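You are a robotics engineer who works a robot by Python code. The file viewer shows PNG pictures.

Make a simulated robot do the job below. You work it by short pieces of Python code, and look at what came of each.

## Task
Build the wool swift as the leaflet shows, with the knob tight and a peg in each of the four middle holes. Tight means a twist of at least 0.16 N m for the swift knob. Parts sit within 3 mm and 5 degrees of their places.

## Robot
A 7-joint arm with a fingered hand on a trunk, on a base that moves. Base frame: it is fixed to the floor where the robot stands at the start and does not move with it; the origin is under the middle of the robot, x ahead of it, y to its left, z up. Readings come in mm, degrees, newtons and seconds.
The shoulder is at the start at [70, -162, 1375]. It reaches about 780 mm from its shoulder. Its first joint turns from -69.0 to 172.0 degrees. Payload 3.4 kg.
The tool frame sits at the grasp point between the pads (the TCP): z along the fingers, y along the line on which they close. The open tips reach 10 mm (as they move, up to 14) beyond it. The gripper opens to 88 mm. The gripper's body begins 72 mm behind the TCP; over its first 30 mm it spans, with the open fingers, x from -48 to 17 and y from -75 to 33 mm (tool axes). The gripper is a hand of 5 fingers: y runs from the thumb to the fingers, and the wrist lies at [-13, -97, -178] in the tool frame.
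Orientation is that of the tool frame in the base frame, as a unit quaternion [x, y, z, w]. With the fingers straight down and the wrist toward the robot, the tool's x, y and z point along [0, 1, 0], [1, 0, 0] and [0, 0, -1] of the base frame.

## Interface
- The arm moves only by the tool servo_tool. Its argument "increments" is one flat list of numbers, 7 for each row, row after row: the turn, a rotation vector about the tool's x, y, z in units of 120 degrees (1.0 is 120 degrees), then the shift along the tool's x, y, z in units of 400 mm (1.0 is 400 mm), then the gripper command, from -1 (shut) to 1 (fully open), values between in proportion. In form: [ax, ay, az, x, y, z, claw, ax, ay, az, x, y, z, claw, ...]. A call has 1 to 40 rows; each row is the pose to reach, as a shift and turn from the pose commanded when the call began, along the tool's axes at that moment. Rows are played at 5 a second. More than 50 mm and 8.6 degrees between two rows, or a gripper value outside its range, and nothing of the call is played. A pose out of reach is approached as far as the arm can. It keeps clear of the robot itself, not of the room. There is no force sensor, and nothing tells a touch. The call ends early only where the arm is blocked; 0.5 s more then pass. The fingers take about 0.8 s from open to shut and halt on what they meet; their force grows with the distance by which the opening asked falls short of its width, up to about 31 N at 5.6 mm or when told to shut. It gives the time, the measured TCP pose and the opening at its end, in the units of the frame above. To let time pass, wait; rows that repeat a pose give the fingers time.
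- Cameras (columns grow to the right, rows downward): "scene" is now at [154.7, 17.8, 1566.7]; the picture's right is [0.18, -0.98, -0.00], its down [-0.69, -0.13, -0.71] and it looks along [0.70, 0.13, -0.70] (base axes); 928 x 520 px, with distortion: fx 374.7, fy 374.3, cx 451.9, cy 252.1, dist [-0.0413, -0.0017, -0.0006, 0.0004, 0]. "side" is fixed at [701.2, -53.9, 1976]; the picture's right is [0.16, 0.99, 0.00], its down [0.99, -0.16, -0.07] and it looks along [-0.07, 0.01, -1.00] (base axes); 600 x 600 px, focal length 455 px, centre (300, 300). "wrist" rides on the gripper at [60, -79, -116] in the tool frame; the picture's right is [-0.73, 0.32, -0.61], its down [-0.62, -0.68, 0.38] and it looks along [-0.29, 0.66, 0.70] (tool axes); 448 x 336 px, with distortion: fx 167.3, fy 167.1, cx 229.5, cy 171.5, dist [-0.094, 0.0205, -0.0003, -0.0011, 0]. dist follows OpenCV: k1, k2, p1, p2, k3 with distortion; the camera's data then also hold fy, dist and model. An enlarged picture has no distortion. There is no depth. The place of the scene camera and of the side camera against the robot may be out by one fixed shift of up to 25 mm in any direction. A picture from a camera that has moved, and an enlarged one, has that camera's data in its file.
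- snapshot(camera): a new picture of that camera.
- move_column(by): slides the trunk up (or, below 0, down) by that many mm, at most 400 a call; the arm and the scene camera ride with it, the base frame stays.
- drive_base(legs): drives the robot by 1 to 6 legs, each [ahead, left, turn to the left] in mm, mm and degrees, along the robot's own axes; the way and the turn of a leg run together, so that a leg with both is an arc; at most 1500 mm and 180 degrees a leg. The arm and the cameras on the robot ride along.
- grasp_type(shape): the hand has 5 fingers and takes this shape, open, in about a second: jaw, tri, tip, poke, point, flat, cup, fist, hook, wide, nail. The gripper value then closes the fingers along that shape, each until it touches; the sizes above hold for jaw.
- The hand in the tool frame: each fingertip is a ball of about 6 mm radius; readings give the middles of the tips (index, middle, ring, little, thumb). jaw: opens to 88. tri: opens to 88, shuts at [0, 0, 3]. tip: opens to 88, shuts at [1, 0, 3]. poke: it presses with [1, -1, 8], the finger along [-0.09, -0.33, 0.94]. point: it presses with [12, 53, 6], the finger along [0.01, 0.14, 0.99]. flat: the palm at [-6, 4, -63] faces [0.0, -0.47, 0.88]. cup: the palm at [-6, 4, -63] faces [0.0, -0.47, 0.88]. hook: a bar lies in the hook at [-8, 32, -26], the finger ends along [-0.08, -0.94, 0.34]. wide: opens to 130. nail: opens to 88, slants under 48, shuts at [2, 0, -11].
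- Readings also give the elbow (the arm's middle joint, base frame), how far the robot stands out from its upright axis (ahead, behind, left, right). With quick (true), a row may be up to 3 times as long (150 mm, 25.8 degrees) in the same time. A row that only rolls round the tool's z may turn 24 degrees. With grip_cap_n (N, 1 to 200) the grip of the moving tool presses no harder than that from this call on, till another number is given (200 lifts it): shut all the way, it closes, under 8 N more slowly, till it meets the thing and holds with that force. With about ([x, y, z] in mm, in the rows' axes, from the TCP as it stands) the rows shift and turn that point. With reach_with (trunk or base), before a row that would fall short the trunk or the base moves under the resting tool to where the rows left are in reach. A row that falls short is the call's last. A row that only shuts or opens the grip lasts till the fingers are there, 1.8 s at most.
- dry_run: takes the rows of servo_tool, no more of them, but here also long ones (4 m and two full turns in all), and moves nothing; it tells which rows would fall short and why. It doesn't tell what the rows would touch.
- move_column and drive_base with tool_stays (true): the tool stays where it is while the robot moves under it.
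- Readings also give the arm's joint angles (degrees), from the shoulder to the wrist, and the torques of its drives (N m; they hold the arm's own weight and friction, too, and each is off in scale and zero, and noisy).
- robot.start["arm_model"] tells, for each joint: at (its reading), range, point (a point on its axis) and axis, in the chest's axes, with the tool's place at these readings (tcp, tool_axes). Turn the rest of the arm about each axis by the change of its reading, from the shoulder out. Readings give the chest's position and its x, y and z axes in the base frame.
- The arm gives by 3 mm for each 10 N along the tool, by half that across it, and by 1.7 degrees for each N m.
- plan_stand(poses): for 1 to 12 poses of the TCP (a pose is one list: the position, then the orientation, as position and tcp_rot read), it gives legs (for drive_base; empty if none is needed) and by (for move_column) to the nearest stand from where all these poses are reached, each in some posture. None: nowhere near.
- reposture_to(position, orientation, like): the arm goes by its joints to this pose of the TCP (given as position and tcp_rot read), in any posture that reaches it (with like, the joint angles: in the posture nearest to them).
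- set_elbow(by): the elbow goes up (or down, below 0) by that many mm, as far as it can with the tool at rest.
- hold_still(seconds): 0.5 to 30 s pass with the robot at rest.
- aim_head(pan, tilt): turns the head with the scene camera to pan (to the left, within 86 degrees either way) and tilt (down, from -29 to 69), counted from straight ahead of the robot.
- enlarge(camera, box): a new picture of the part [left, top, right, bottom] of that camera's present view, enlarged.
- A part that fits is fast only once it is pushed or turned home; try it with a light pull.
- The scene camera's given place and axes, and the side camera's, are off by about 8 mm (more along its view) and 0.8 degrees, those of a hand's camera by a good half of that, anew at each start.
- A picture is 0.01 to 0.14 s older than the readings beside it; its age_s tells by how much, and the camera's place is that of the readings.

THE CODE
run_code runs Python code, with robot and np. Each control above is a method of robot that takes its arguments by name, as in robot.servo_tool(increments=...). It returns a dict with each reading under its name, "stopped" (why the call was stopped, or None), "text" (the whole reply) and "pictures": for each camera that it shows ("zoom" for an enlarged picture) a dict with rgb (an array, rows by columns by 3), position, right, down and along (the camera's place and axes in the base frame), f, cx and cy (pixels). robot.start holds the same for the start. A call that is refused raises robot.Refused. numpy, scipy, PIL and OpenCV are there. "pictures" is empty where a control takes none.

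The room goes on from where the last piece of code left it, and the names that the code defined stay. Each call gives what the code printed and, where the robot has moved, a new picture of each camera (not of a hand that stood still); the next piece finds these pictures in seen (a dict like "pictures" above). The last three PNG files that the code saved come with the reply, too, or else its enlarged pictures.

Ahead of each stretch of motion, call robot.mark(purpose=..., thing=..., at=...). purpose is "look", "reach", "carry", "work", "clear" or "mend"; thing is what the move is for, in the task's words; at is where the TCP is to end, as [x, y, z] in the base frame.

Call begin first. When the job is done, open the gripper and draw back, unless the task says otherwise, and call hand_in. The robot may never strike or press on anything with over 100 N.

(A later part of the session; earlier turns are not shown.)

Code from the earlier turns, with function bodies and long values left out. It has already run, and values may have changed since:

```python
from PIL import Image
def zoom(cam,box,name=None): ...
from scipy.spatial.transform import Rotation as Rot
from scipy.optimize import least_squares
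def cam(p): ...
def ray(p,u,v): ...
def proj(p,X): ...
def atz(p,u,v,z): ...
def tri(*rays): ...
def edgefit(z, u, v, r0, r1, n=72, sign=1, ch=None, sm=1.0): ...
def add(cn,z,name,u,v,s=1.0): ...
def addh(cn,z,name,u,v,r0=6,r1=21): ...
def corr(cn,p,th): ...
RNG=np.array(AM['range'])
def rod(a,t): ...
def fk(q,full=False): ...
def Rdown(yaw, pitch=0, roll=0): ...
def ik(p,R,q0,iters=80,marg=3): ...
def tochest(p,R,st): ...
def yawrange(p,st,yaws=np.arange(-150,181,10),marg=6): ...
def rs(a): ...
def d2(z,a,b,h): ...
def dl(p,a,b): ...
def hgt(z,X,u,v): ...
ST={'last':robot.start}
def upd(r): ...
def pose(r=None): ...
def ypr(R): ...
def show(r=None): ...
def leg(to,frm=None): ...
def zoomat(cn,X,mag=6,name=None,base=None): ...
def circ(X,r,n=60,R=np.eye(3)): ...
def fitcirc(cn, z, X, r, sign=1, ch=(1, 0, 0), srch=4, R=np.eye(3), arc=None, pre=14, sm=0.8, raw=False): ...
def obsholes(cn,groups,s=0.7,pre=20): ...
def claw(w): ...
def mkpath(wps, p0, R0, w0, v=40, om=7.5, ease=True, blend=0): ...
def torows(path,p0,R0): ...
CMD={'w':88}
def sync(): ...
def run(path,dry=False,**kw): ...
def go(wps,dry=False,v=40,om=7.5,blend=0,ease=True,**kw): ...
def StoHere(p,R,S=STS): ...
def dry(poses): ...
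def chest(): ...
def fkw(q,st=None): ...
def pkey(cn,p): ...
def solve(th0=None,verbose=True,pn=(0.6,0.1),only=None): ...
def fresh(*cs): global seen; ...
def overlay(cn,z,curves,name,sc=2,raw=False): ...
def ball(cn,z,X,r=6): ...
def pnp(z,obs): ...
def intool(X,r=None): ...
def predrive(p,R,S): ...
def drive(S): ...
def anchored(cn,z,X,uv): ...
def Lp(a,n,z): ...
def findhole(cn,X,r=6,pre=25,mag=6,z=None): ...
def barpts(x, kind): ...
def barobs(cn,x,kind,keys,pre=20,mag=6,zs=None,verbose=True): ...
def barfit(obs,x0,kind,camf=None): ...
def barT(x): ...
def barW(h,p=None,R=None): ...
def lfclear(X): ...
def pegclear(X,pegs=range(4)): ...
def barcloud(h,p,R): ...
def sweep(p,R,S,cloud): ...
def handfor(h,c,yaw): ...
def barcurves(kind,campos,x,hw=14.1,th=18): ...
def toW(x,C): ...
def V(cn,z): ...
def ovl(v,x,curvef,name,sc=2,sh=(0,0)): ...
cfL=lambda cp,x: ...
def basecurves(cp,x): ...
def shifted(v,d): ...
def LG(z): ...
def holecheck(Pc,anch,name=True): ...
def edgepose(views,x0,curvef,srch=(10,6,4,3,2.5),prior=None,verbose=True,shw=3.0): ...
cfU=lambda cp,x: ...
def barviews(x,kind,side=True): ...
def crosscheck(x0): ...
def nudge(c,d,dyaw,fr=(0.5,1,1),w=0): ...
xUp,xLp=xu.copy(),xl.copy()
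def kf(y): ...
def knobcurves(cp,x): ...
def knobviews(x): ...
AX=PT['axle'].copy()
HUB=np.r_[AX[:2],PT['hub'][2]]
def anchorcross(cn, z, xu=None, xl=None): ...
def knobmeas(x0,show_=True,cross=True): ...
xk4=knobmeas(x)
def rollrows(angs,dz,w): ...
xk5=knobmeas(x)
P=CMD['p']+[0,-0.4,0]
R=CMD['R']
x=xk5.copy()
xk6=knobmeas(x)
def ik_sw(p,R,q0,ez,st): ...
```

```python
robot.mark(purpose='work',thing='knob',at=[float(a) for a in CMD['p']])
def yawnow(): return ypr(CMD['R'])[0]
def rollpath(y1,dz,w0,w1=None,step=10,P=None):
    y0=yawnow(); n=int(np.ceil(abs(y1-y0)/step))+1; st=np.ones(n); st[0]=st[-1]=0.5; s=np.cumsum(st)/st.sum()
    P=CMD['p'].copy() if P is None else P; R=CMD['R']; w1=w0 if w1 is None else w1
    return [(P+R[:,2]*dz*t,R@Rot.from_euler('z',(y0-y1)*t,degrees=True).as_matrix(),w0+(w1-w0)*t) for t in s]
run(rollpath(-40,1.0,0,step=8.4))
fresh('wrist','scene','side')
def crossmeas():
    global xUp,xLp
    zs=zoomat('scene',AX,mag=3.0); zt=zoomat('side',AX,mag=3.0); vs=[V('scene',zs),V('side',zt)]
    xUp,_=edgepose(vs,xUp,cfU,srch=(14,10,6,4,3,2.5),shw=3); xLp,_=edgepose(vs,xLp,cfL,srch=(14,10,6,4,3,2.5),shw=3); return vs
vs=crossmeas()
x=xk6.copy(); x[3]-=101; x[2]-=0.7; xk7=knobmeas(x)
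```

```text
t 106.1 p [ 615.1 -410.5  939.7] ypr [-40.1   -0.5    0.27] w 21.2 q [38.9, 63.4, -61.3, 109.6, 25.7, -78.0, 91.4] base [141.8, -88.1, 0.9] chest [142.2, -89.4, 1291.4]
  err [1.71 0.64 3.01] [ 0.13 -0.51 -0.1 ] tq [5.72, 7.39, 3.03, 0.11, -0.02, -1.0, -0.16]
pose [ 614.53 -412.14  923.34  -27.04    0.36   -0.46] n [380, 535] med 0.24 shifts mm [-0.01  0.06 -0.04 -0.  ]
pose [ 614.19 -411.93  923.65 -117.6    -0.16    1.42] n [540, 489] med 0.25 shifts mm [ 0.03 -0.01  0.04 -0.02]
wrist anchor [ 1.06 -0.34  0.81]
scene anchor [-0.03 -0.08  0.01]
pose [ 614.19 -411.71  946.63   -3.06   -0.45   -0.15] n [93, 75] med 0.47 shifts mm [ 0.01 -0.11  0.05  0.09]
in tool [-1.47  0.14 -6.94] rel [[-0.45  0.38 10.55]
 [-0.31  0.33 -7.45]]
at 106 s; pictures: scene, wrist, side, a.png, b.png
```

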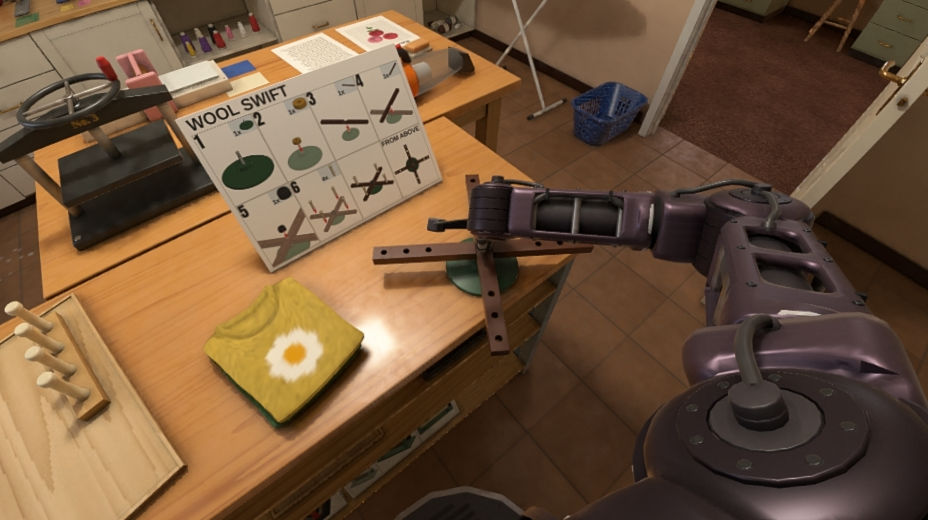

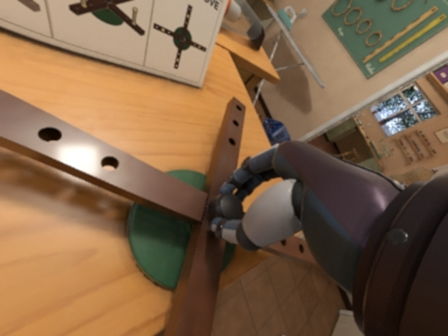

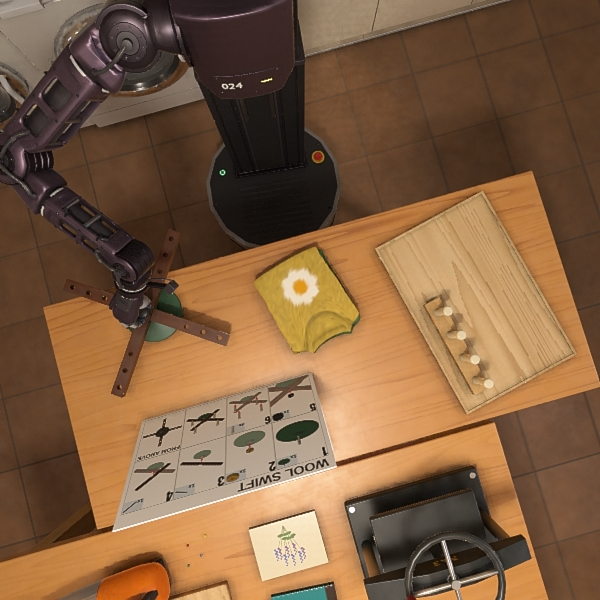

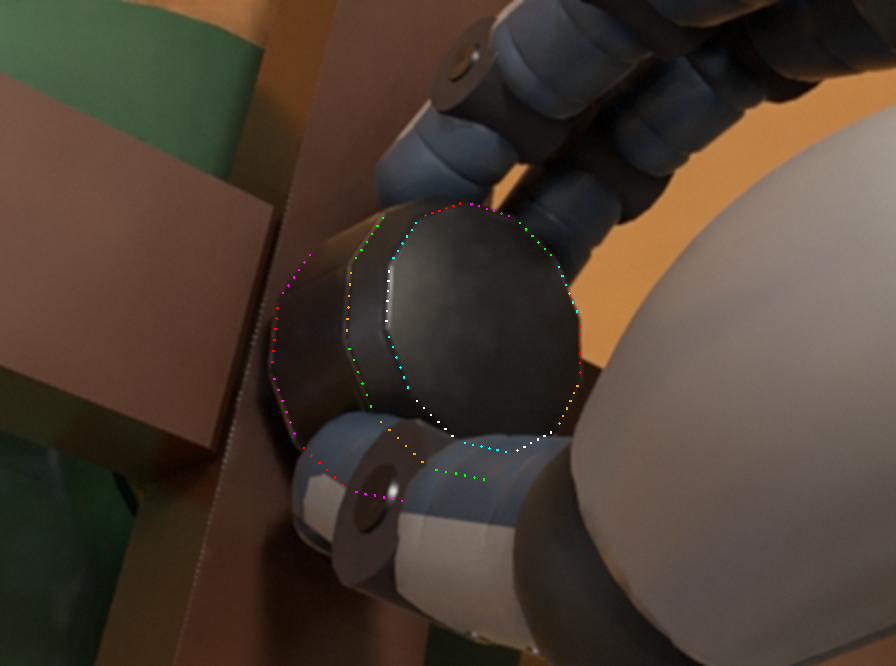

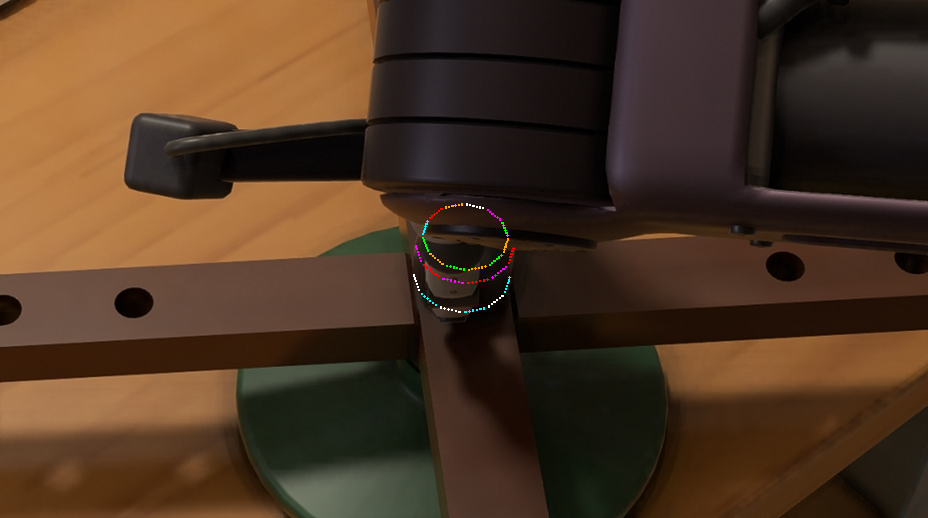

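```python
def back(y=88,up=1.5,w=48,lat=(0,0,0)):
    P=CMD['p']+[0,0,up]+lat; R=CMD['R']
    run([(P,R,30),(P,R,w)])
    return run(rollpath(y,0,w,step=20))
back()
fresh('wrist','scene','side')
print(ST['last']['fingertips'])
vs=crossmeas()
xk8=knobmeas(xk7)
```

```text
t 107.6 p [ 612.8 -410.2  939.8] ypr [-40.1   -0.15   0.06] w 48.5 q [38.9, 63.5, -61.3, 109.7, 26.1, -78.2, 91.2] base [141.7, -88.1, 0.9] chest [142.6, -89.8, 1290.3]
  err [-0.59  0.94  1.61] [ 0.2 -0.1 -0.1] tq [7.69, 5.82, 4.32, 1.58, -0.5, 0.08, 0.02]
t 109.9 p [ 613.  -410.2  940.1] ypr [88.28 -0.   -0.11] w 48.5 q [54.8, 58.8, -68.9, 64.2, 116.8, -73.3, -95.1] base [141.8, -88.1, 0.9] chest [142.0, -89.4, 1293.8]
  err [-0.39  0.94  1.91] [ 0.25 -0.06  0.28] tq [9.61, 5.86, 3.7, 0.91, 0.39, 0.07, 0.03]
[[7.5, 30.6, 4.0], [-7.1, 30.0, 2.3], [-20.9, -5.6, -45.8], [-30.0, -7.0, -51.7], [-0.6, -30.6, 3.0]]
pose [ 614.53 -412.13  923.46  -27.02    0.32   -0.42] n [381, 536] med 0.24 shifts mm [-0.03 -0.    0.01 -0.01]
pose [ 614.23 -412.01  923.78 -117.48    0.05    1.21] n [563, 509] med 0.42 shifts mm [0.13 0.15 0.05 0.17]
wrist anchor [-0.14 -0.36 -0.4 ]
scene anchor [ 0.06 -0.12  0.09]
pose [ 614.03 -412.22  946.03   -3.38   -1.18   -0.4 ] n [122, 136] med 0.5 shifts mm [-0.    0.05 -0.1   0.06]
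in tool [-1.1  -1.99 -5.93] rel [[-0.61 -0.14  9.95]
 [-0.25 -0.28 -8.04]]
at 110 s; pictures: scene, wrist, side, a.png, b.png
```

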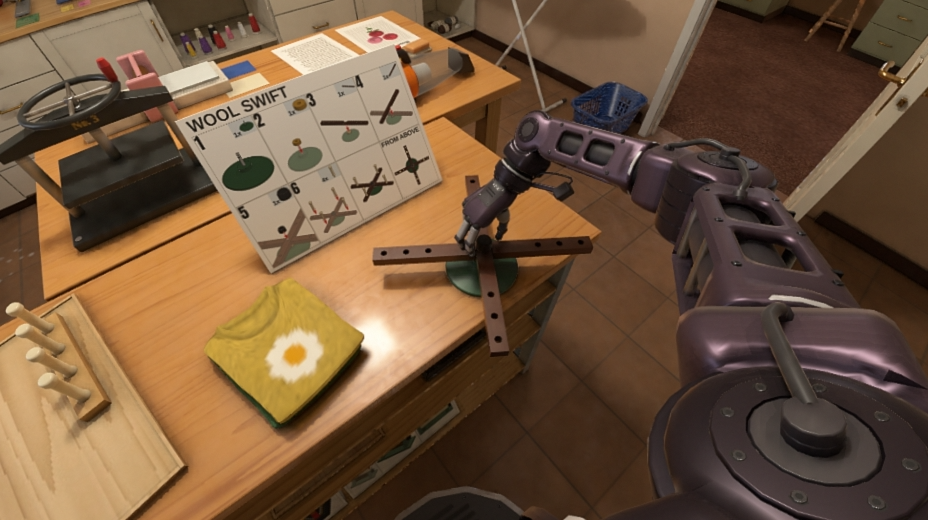

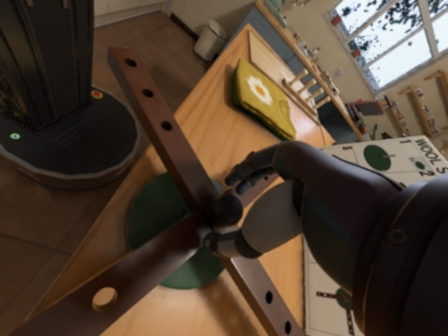

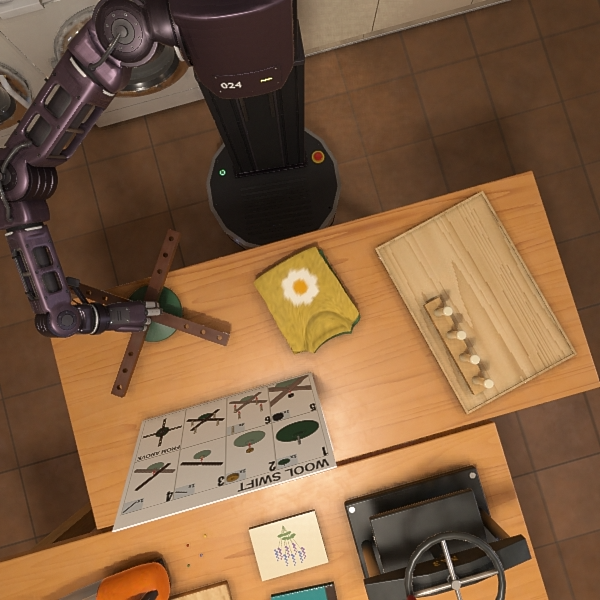

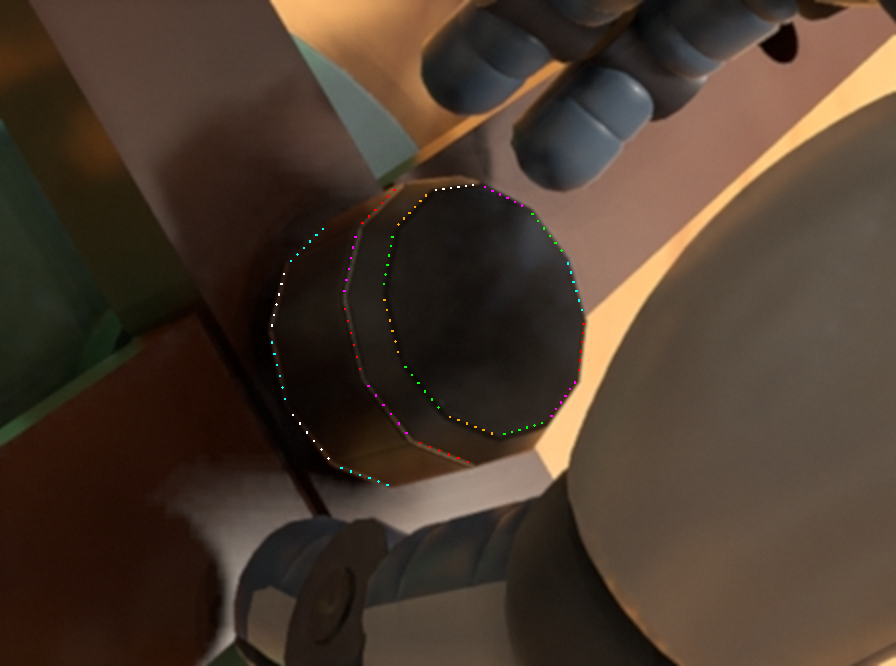

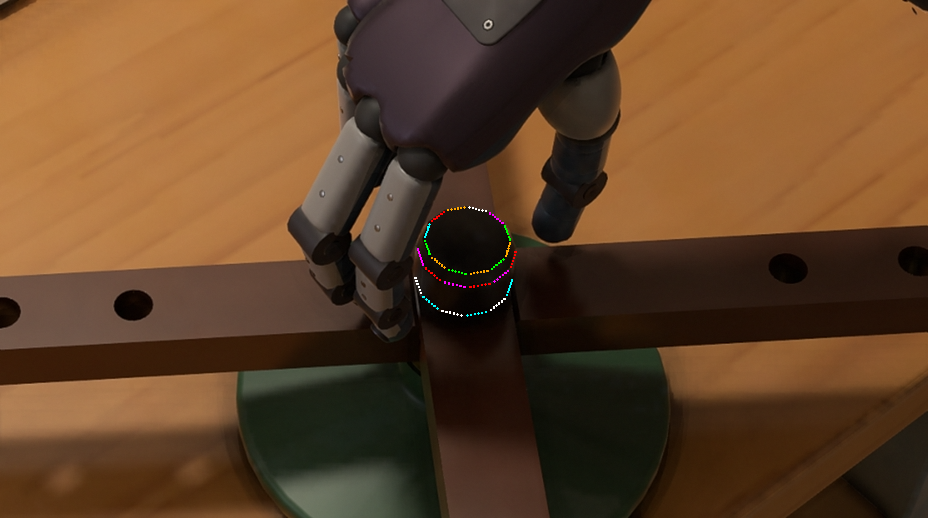

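```python
def grip(lat=(0,0,0),cap=15):
    P=CMD['p']+lat; R=CMD['R']; return run([(P,R,38),(P,R,0),(P,R,0)],grip_cap_n=cap)
def status(xk,turned):
    fresh('wrist','scene','side'); crossmeas(); x=xk.copy(); x[3]-=turned
    x=knobmeas(x); print('GAP',round(x[2]-18-(xUp[2]+xLp[2])/2,2),'knob yaw',round(x[3],1),'cross',round(xUp[3],2)); return x
grip(lat=(0.9,-1.4,-0.5))
run(rollpath(-38,1.2,0,step=8.4)); print(ST['last']['fingertips'])
back(up=0.8)
xk9=status(xk8,126)
```

```text
t 111.7 p [ 614.3 -412.1  937.3] ypr [88.05  0.11 -0.  ] w 18.7 q [54.7, 58.7, -68.9, 63.7, 116.7, -73.3, -95.3] base [141.8, -88.1, 0.9] chest [142.0, -88.9, 1293.8]
  err [ 0.01  0.44 -0.39] [0.14 0.06 0.05] tq [9.45, 6.5, 4.38, 0.04, 0.09, 0.26, -0.06]
t 115.3 p [ 615.1 -410.2  937.1] ypr [-37.79  -0.05   0.1 ] w 17.8 q [44.0, 64.9, -68.7, 109.1, 27.0, -74.3, 92.2] base [141.8, -88.1, 0.9] chest [143.7, -89.6, 1292.7]
  err [0.81 2.34 0.61] [ 0.3  -0.05  0.21] tq [5.53, 9.08, 3.04, -0.57, -0.32, -1.54, -0.15]
[[8.1, 13.3, 4.6], [-7.6, 16.8, 3.2], [-21.3, -4.0, -55.8], [-30.9, -4.8, -59.7], [0.1, -17.6, 1.2]]
t 116.9 p [ 614.1 -412.5  937.8] ypr [-38.05  -0.1   -0.05] w 46.9 q [44.0, 65.1, -68.8, 109.0, 27.1, -74.5, 92.1] base [141.8, -88.1, 0.9] chest [141.7, -89.3, 1291.7]
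  err [-0.19  0.04  0.51] [ 0.15  0.   -0.05] tq [7.49, 5.38, 4.38, 1.52, -0.5, 0.05, 0.03]
t 119.1 p [ 613.4 -413.3  938.8] ypr [87.94  0.23 -0.12] w 47.8 q [59.0, 59.5, -76.7, 63.6, 121.1, -70.9, -96.8] base [141.8, -88.1, 0.9] chest [143.1, -89.4, 1295.0]
  err [-0.89 -0.76  1.51] [ 0.02 -0.06 -0.06] tq [9.77, 4.3, 3.74, 0.84, 0.39, 0.07, 0.05]
pose [ 614.47 -412.21  923.38  -27.04    0.33   -0.41] n [394, 550] med 0.24 shifts mm [-0.04  0.08 -0.01  0.03]
pose [ 614.19 -412.05  923.69 -117.5     0.02    0.93] n [563, 489] med 0.25 shifts mm [0.08 0.15 0.01 0.15]
wrist anchor [-0.48  0.09 -0.13]
scene anchor [ 0.09 -0.15  0.12]
pose [ 614.33 -412.42  945.47 -128.25    1.29    1.18] n [130, 135] med 0.56 shifts mm [ 0.1   0.08 -0.04  0.16]
in tool [-0.91  0.89 -6.67] rel [[-0.32 -0.34  9.39]
 [ 0.23 -0.25 -8.6 ]]
GAP 3.94 knob yaw -128.2 cross -27.04
at 119 s; pictures: scene, wrist, side, a.png, b.png
```

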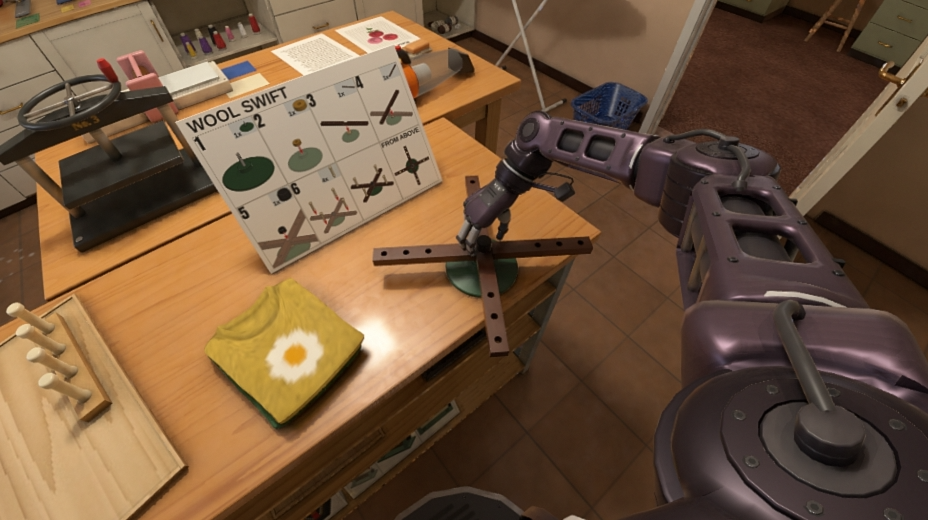

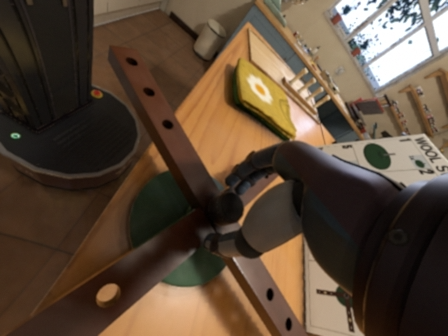

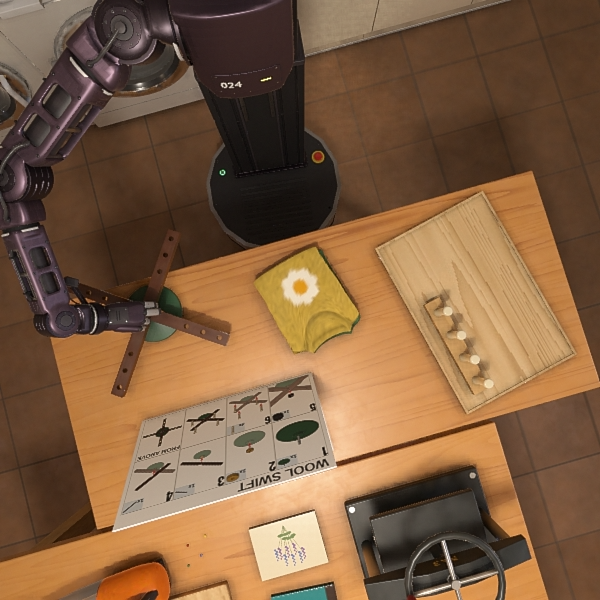

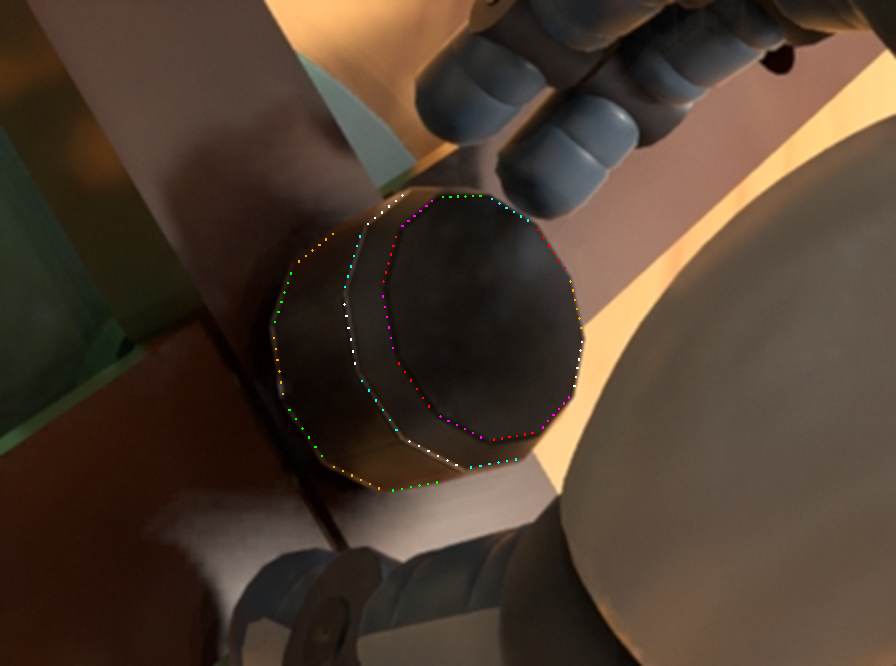

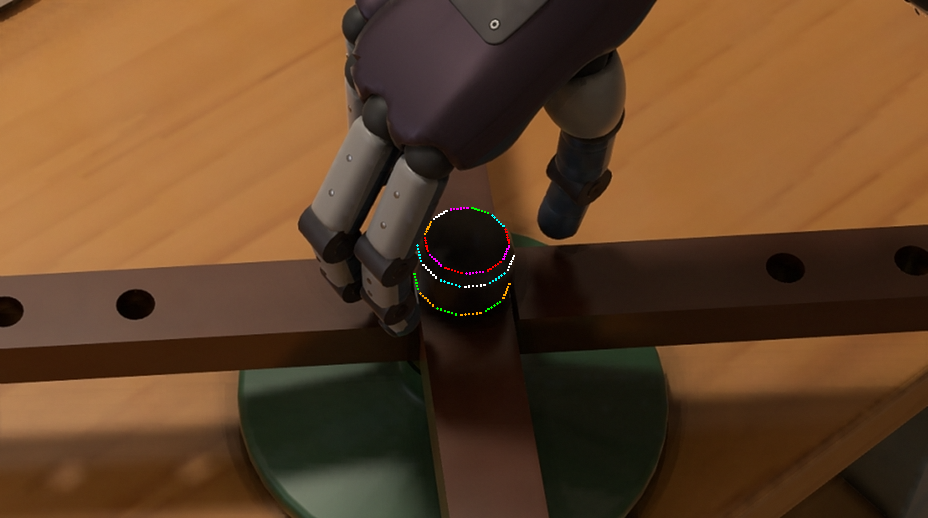

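```python
import io,contextlib
def quiet(fn,*a,**k):
    with contextlib.redirect_stdout(io.StringIO()): return fn(*a,**k)
def stroke(y1,dz=0.5,cap=11,step=13,lat=(0,0,0)):
    P=CMD['p']+[0,0,-dz]+lat; R=CMD['R']
    path=[(P,R,38),(P,R,0)]+rollpath(y1,0,0,step=step,P=P)
    return run(path,grip_cap_n=cap)
def back(y=90,w=48):
    P=CMD['p'].copy(); R=CMD['R']
    return run([(P,R,w)]+rollpath(y,0,w,step=21))
xk=xk9.copy()
for i in range(4):
    y0=yawnow(); stroke(-46); back()
    c0=xUp[3]; x=quiet(status,xk,y0+46); gap=x[2]-18-(xUp[2]+xLp[2])/2
    print('== gap',round(gap,2),'turned',round(xk[3]-x[3],1),'of',round(y0+46,1),'cross',xUp[:4],'knob in tool',intool(x[:3])); xk=x
    if abs(xUp[3]-c0)>1.5 or gap<0.9 or np.linalg.norm(xUp[:2]-AX[:2])>1.5: break
```

```text
t 123.7 p [ 615.7 -411.1  937.2] ypr [-46.46  -0.47  -0.06] w 23.2 q [51.3, 63.5, -77.0, 108.2, 28.6, -79.8, 101.8] base [141.8, -88.1, 0.9] chest [142.5, -90.1, 1292.7]
  err [1.41 1.44 0.41] [-0.13 -0.23 -0.46] tq [6.83, 6.39, 3.98, 0.67, -0.54, -0.83, -0.02]
t 127.0 p [ 615.5 -412.2  937.5] ypr [90.11  0.    0.  ] w 47.8 q [62.0, 58.4, -82.0, 61.4, 124.0, -71.3, -100.2] base [141.8, -88.1, 0.9] chest [142.5, -90.4, 1293.9]
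  err [1.21 0.34 0.71] [0.25 0.05 0.11] tq [9.85, 4.06, 3.63, 0.16, 0.37, -0.09, 0.03]
== gap 3.93 turned 132.9 of 134.0 cross [ 614.47 -412.19  923.44  -27.03] knob in tool [ 2.24  0.06 -8.01]
t 131.8 p [ 612.1 -411.8  936.2] ypr [-46.21  -0.06  -0.15] w 21.6 q [56.9, 64.1, -84.4, 108.3, 30.2, -78.1, 104.2] base [141.8, -88.1, 0.9] chest [142.6, -90.0, 1292.2]
  err [-2.19  0.74 -0.09] [ 0.1   0.12 -0.21] tq [6.98, 5.24, 4.05, 0.2, -0.38, -0.69, 0.01]
t 135.0 p [ 615.1 -412.8  936.8] ypr [89.89 -0.11 -0.23] w 47.9 q [65.8, 59.2, -88.5, 62.5, 127.9, -69.1, -101.0] base [141.8, -88.1, 0.9] chest [142.2, -90.6, 1292.3]
  err [ 0.81 -0.26  0.51] [ 0.37 -0.18 -0.11] tq [9.94, 3.56, 3.88, -0.1, 0.37, -0.1, 0.03]
== gap 2.7 turned 132.1 of 136.0 cross [ 614.5  -412.26  923.29  -27.04] knob in tool [ 0.52  0.38 -7.36]
t 139.6 p [ 615.3 -411.7  936.3] ypr [-46.21  -0.47  -0.06] w 23.3 q [62.0, 64.1, -91.1, 108.3, 30.7, -77.0, 106.8] base [141.7, -88.1, 0.9] chest [141.8, -89.9, 1291.2]
  err [1.01 0.84 0.51] [-0.13 -0.22 -0.21] tq [8.0, 4.6, 4.48, -0.26, -0.83, -0.58, 0.09]
t 143.0 p [ 614.1 -413.2  936.4] ypr [90.11  0.    0.  ] w 47.8 q [68.5, 59.1, -93.1, 62.3, 130.3, -68.4, -102.1] base [141.8, -88.1, 0.9] chest [141.5, -90.4, 1291.5]
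  err [-0.19 -0.66  0.61] [0.25 0.05 0.11] tq [9.97, 3.21, 3.76, 0.03, 0.39, -0.06, 0.01]
== gap 2.58 turned 130.9 of 136.0 cross [ 614.41 -412.31  923.25  -27.03] knob in tool [ 0.13  0.65 -7.64]
t 147.1 p [ 613.6 -411.9  937.3] ypr [-46.06  -0.15   0.06] w 22.6 q [63.8, 64.0, -93.7, 108.0, 31.2, -75.7, 107.4] base [141.7, -88.1, 0.9] chest [140.9, -89.2, 1293.4]
  err [-0.69  0.64  2.01] [ 0.19 -0.1  -0.06] tq [9.37, 4.68, 4.95, -0.46, -1.13, -0.72, 0.02]
t 150.6 p [ 615.3 -411.2  935.8] ypr [89.77  0.11 -0.  ] w 47.5 q [68.6, 59.0, -93.3, 62.3, 130.3, -68.0, -101.7] base [141.8, -88.1, 0.9] chest [141.7, -89.1, 1290.7]
  err [1.01 1.34 0.51] [ 0.14  0.05 -0.23] tq [10.0, 3.22, 3.75, -0.04, 0.37, 0.02, 0.07]
== gap 2.06 turned 132.0 of 136.0 cross [ 614.47 -412.49  922.87  -27.04] knob in tool [ 1.27 -1.43 -7.55]
at 151 s; pictures: scene, wrist, side, a.png, b.png
```

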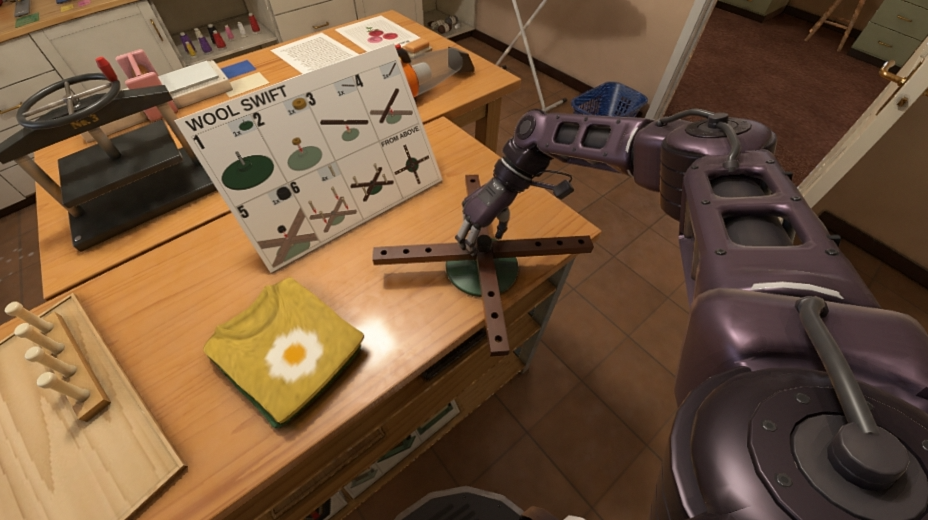

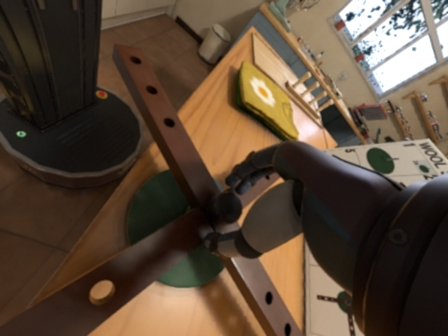

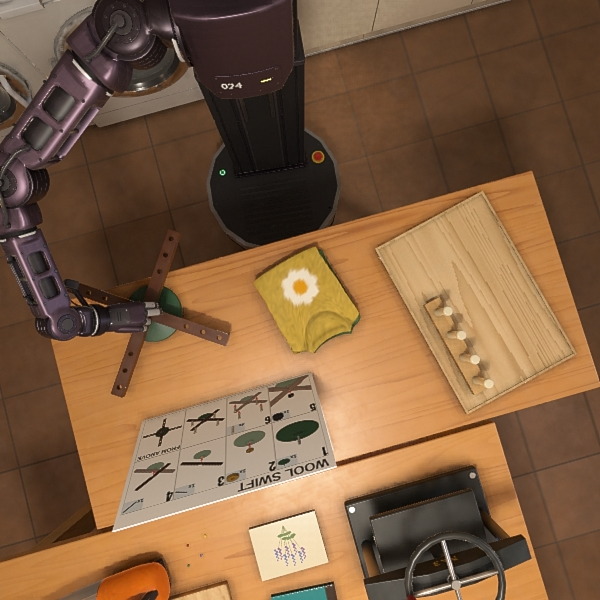

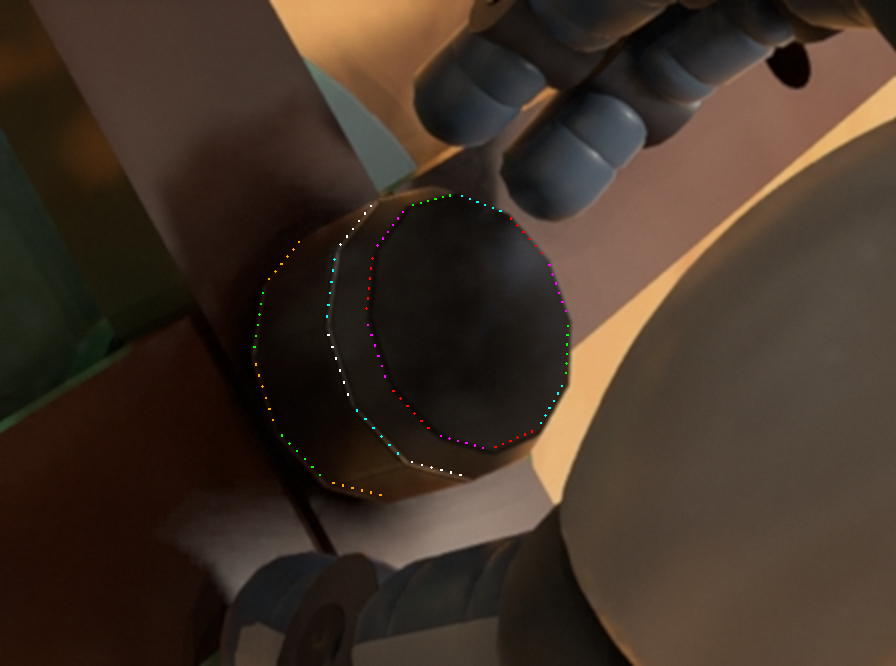

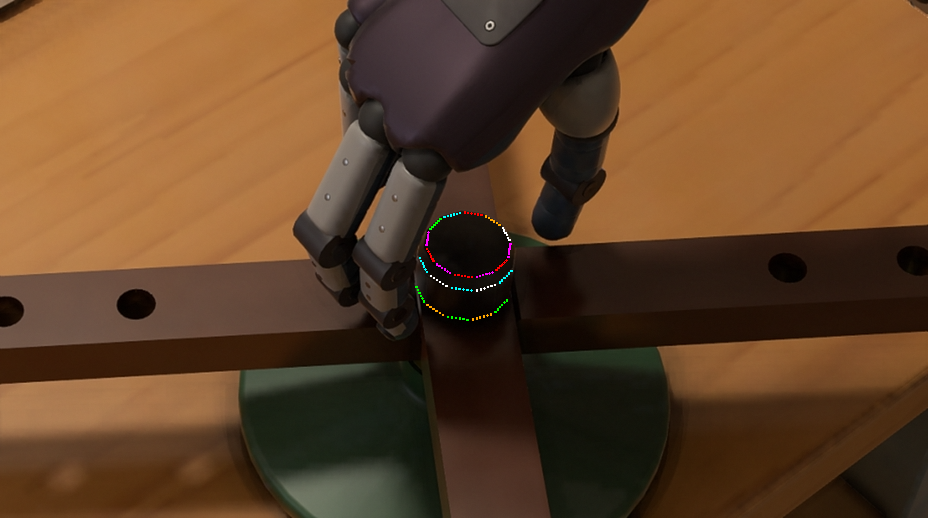

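```python
for i in range(4):
    y0=yawnow(); stroke(-46,dz=0.25); print(ST['last']['fingertips']); back()
    c0=xUp[3]; x=quiet(status,xk,y0+46-4); gap=x[2]-18-(xUp[2]+xLp[2])/2; tn=xk[3]-x[3]
    print('== gap',round(gap,2),'turned',round(tn,1),'of',round(y0+46,1),'cross',xUp[:4],'knob in tool',intool(x[:3])); xk=x
    if abs(xUp[3]-c0)>1.0 or gap<0.7 or abs(tn-132)>5 or np.linalg.norm(xUp[:2]-AX[:2])>1.5: break
```

```text
t 155.3 p [ 615.1 -411.4  935.1] ypr [-46.31  -0.15   0.06] w 22.4 q [63.7, 64.0, -93.5, 108.2, 31.1, -76.2, 107.7] base [141.8, -88.1, 0.9] chest [142.7, -89.9, 1291.2]
  err [0.81 1.14 0.06] [ 0.19 -0.1  -0.31] tq [7.39, 4.02, 3.97, 0.39, -0.44, -0.57, 0.01]
[[8.0, 17.7, 3.9], [-8.8, 15.3, 3.4], [-21.6, -3.2, -55.5], [-31.5, -4.4, -60.5], [1.4, -17.1, 2.0]]
t 158.8 p [ 613.5 -411.8  934.8] ypr [90.23 -0.11 -0.  ] w 47.9 q [66.1, 58.8, -90.1, 61.7, 128.9, -68.8, -102.2] base [141.8, -88.1, 0.9] chest [142.1, -90.8, 1293.3]
  err [-0.79  0.74 -0.24] [0.37 0.05 0.23] tq [9.29, 3.12, 3.93, -0.14, 0.48, -0.12, -0.02]
== gap 1.55 turned 134.0 of 136.0 cross [ 614.53 -412.29  923.13  -27.07] knob in tool [-0.87 -0.77 -8.15]
t 163.2 p [ 615.1 -412.3  934.9] ypr [-46.21  -0.02  -0.26] w 20.7 q [63.5, 63.8, -93.2, 107.8, 31.4, -76.1, 107.2] base [141.8, -88.1, 0.9] chest [143.0, -90.3, 1292.6]
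  err [0.81 0.24 0.11] [ 0.06  0.22 -0.21] tq [8.51, 4.54, 4.54, -0.09, -0.77, -0.71, -0.03]
[[6.9, 16.4, 3.0], [-8.6, 16.4, 2.9], [-21.1, -3.9, -55.1], [-31.3, -4.5, -59.6], [1.0, -17.8, 2.7]]
t 166.6 p [ 613.1 -413.6  934.9] ypr [90.11  0.    0.  ] w 48.5 q [68.8, 59.3, -93.1, 62.7, 130.1, -68.6, -101.7] base [141.8, -88.1, 0.9] chest [142.3, -90.7, 1287.5]
  err [-1.19 -1.06  0.11] [0.25 0.05 0.11] tq [9.9, 3.8, 3.59, 0.04, 0.37, 0.02, 0.05]
== gap 1.12 turned 136.5 of 136.0 cross [ 614.47 -412.37  923.21  -27.05] knob in tool [-1.12  1.02 -7.71]
t 170.9 p [ 619.9 -409.4  935.2] ypr [-45.85  -0.47   0.55] w 15.7 q [64.5, 64.0, -93.7, 108.4, 31.2, -75.9, 107.5] base [141.9, -88.1, 0.9] chest [143.9, -89.7, 1288.1]
  err [5.61 3.14 0.66] [ 0.3  -0.67  0.16] tq [5.34, 6.55, 1.76, 0.47, 0.83, -1.6, -0.13]
[[6.3, 5.6, 1.2], [-6.0, 17.7, 4.0], [-21.4, -4.3, -55.5], [-31.4, -5.3, -59.9], [4.6, -4.8, -1.1]]
t 174.3 p [ 614.1 -412.3  936.2] ypr [89.77  0.23 -0.12] w 48.6 q [66.9, 59.6, -89.9, 63.5, 128.0, -68.7, -100.4] base [141.8, -88.1, 0.9] chest [142.4, -90.0, 1286.4]
  err [-0.19  0.24  1.66] [ 0.02 -0.06 -0.23] tq [9.64, 3.43, 3.79, 0.03, 0.36, 0.01, 0.05]
== gap 5.56 turned 145.7 of 136.0 cross [ 612.47 -417.71  924.38  -29.43] knob in tool [ 3.27 -4.12 -8.29]
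at 174 s; pictures: scene, wrist, side, a.png, b.png
```

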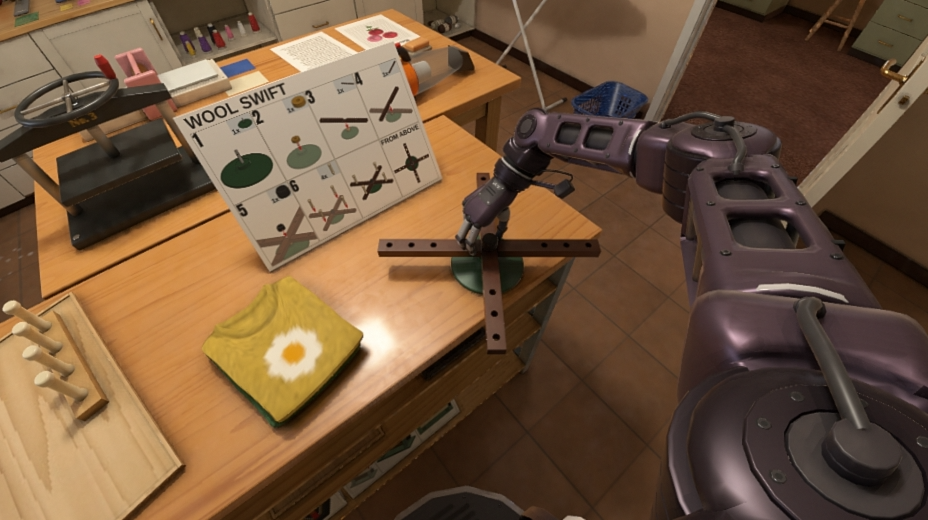

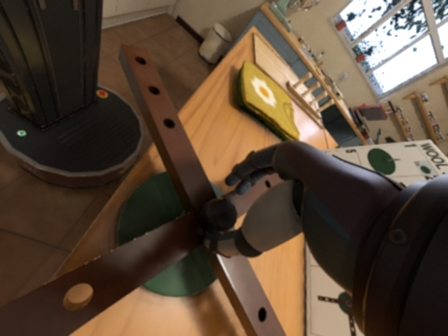

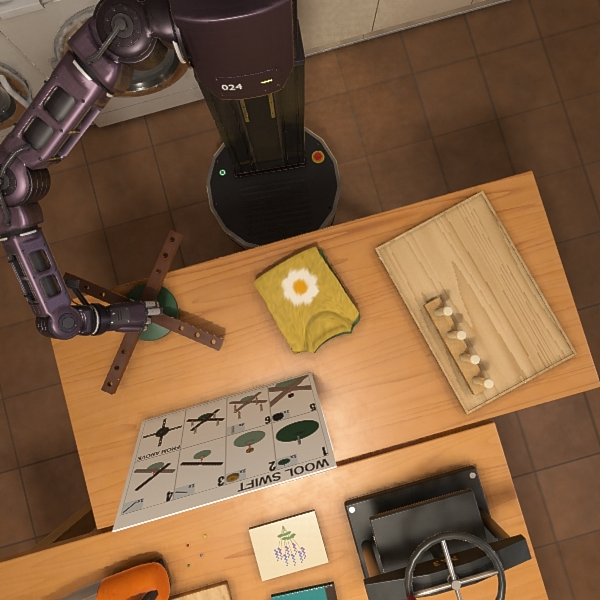

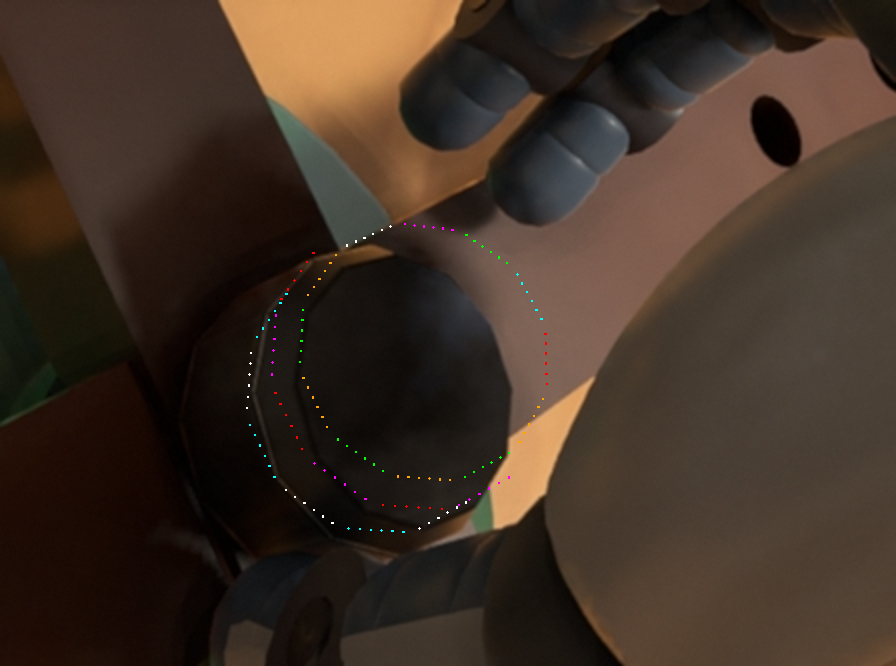

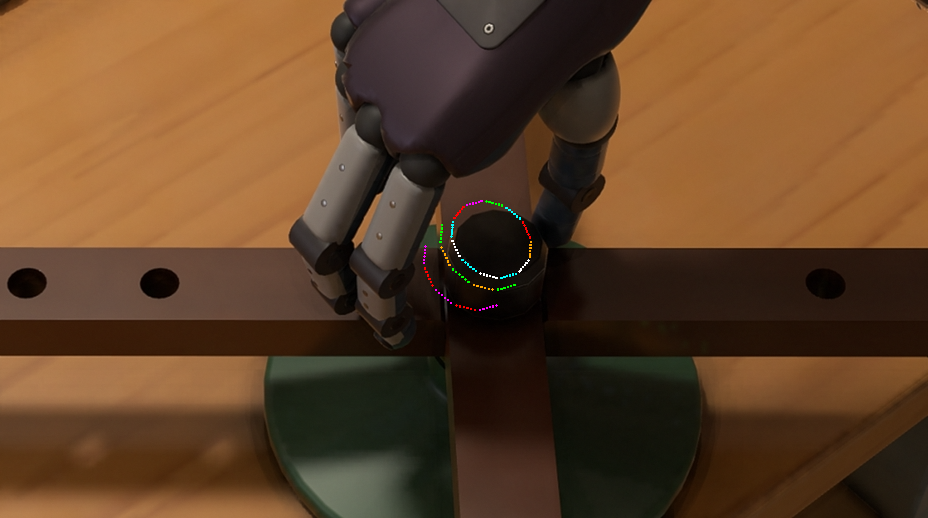

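```python
zs=zoomat('scene',AX,mag=3.0,name='a.png'); zt=zoomat('side',AX,mag=3.0,name='b.png')
print(ST['last']['fingertips'])
```

```text
[[7.5, 29.7, 3.2], [-5.9, 30.6, 3.2], [-20.8, -6.3, -47.4], [-29.7, -7.3, -51.9], [0.5, -31.3, 3.1]]
at 174 s; pictures: a.png, b.png
```

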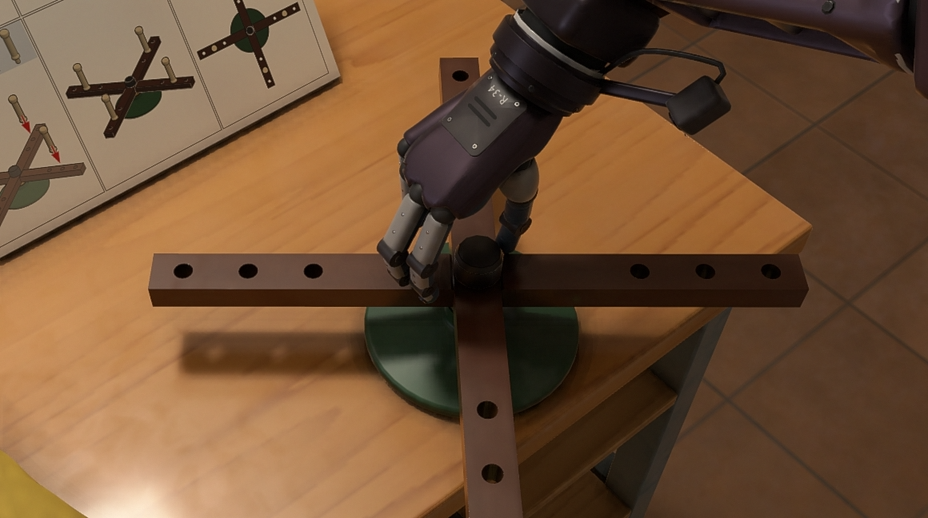

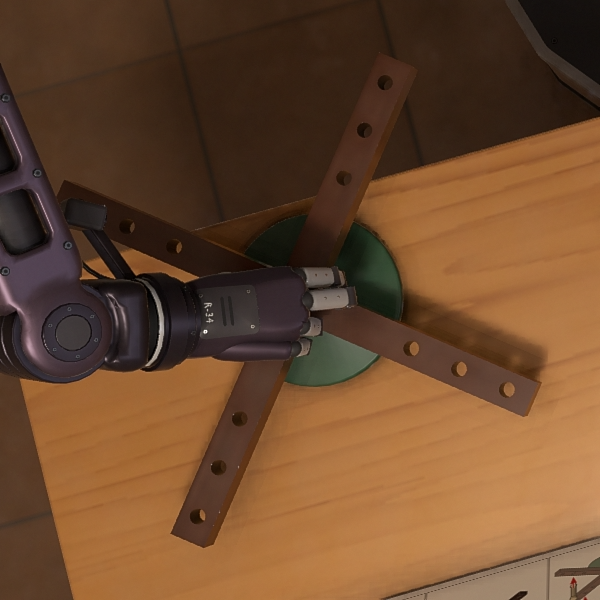

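```python
ob=[('side',zt,k,np.array(uv,float)) for k,uv in zip('012345',[(385,82),(364,130),(343,178),(239,419),(218,467),(197,516)])]+[('scene',zs,k,np.array(uv,float)) for k,uv in zip('125',[(492,473),(487,409),(460,76)])]
xUp=barfit(ob,xUp,'U')
ob=[('side',zt,k,np.array(uv,float)) for k,uv in zip('01234',[(507,390),(459,369),(412,348),(174,247),(127,227)])]+[('scene',zs,k,np.array(uv,float)) for k,uv in zip('012345',[(183,271),(248,271),(313,271),(640,271),(705,271),(771,271)])]
xLp=barfit(ob,xLp,'L')
xUp[5]=xLp[5]=0
crossmeas(); AX[:2]=(xUp[:2]+xLp[:2])/2+[0.1,0]; HUB[:2]=AX[:2]; print(AX)
best=None
zw=zoomat('wrist',AX+[0,0,3],mag=4.5); zs=zoomat('scene',AX); vs=[anchorcross('wrist',zw),anchorcross('scene',zs)]
for yw in (0,10,20):
    x,sh=edgepose(vs,np.r_[AX[:2],941.8,yw,0,0],knobcurves,srch=(8,6,4,3,2.5),prior=np.array([0,0,0,0,3,3]),shw=10)
xk=x; print('gap',x[2]-18-(xUp[2]+xLp[2])/2,intool(x[:3]))
ovl(vs[0],x,knobcurves,'a.png',sh=sh[0]); Image.fromarray((np.clip((vs[1][1]/255.)**0.55,0,1)*255).astype(np.uint8)).crop((300,130,650,400)).resize((1050,810),Image.BICUBIC).save('b.png')
print('table edge distance',dl(AX,np.array([414.56,564,0]),np.array([558.7,-677.7,0])))
```

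```text
bar [ 610.3  -421.06  924.24  -31.28    0.55   -6.09] res [-0.1  0.4  0.2  0.   0.5 -0.2  0.3 -0.3  0.2  0.2  0.1  0.   0.3 -0.3  0.3 -0.1  0.7 -0.2 -0. ]
bar [ 610.24 -420.72  923.79 -121.66   -0.08    4.1 ] res [-0.  -0.4  0.1 -0.  -0.5  0.4  0.1 -0.2  0.1 -0.3  0.1  0.   0.1  0.   0.1 -0.  -0.4 -0.1 -0.1 -0.1 -0.3 -0.1 -0. ]
pose [ 610.49 -421.02  923.25  -31.21    0.35   -0.61] n [341, 519] med 0.24 shifts mm [ 0.09  0.09 -0.04  0.01]
pose [ 610.19 -420.83  923.67 -121.7    -0.04   -0.36] n [561, 459] med 0.27 shifts mm [0.1  0.05 0.06 0.09]
[ 610.44 -420.93  936.08]
wrist anchor [-1.27  0.62  0.05]
scene anchor [ 0.07 -0.08  0.08]
pose [ 609.65 -421.53  942.46    2.07   -0.34    0.04] n [112, 125] med 0.59 shifts mm [-0.01  0.04 -0.1   0.05]
pose [ 609.64 -421.53  942.43    2.63   -0.29   -0.03] n [111, 124] med 0.49 shifts mm [-0.01  0.03 -0.08  0.04]
pose [ 609.68 -421.56  942.48   24.49   -0.25   -0.19] n [114, 130] med 0.67 shifts mm [ 0.02  0.04 -0.07  0.07]
gap 1.0207081228162451 [ 4.37 -9.3  -6.25]
table edge distance 81.00310571247395
at 174 s; pictures: a.png, b.png
```

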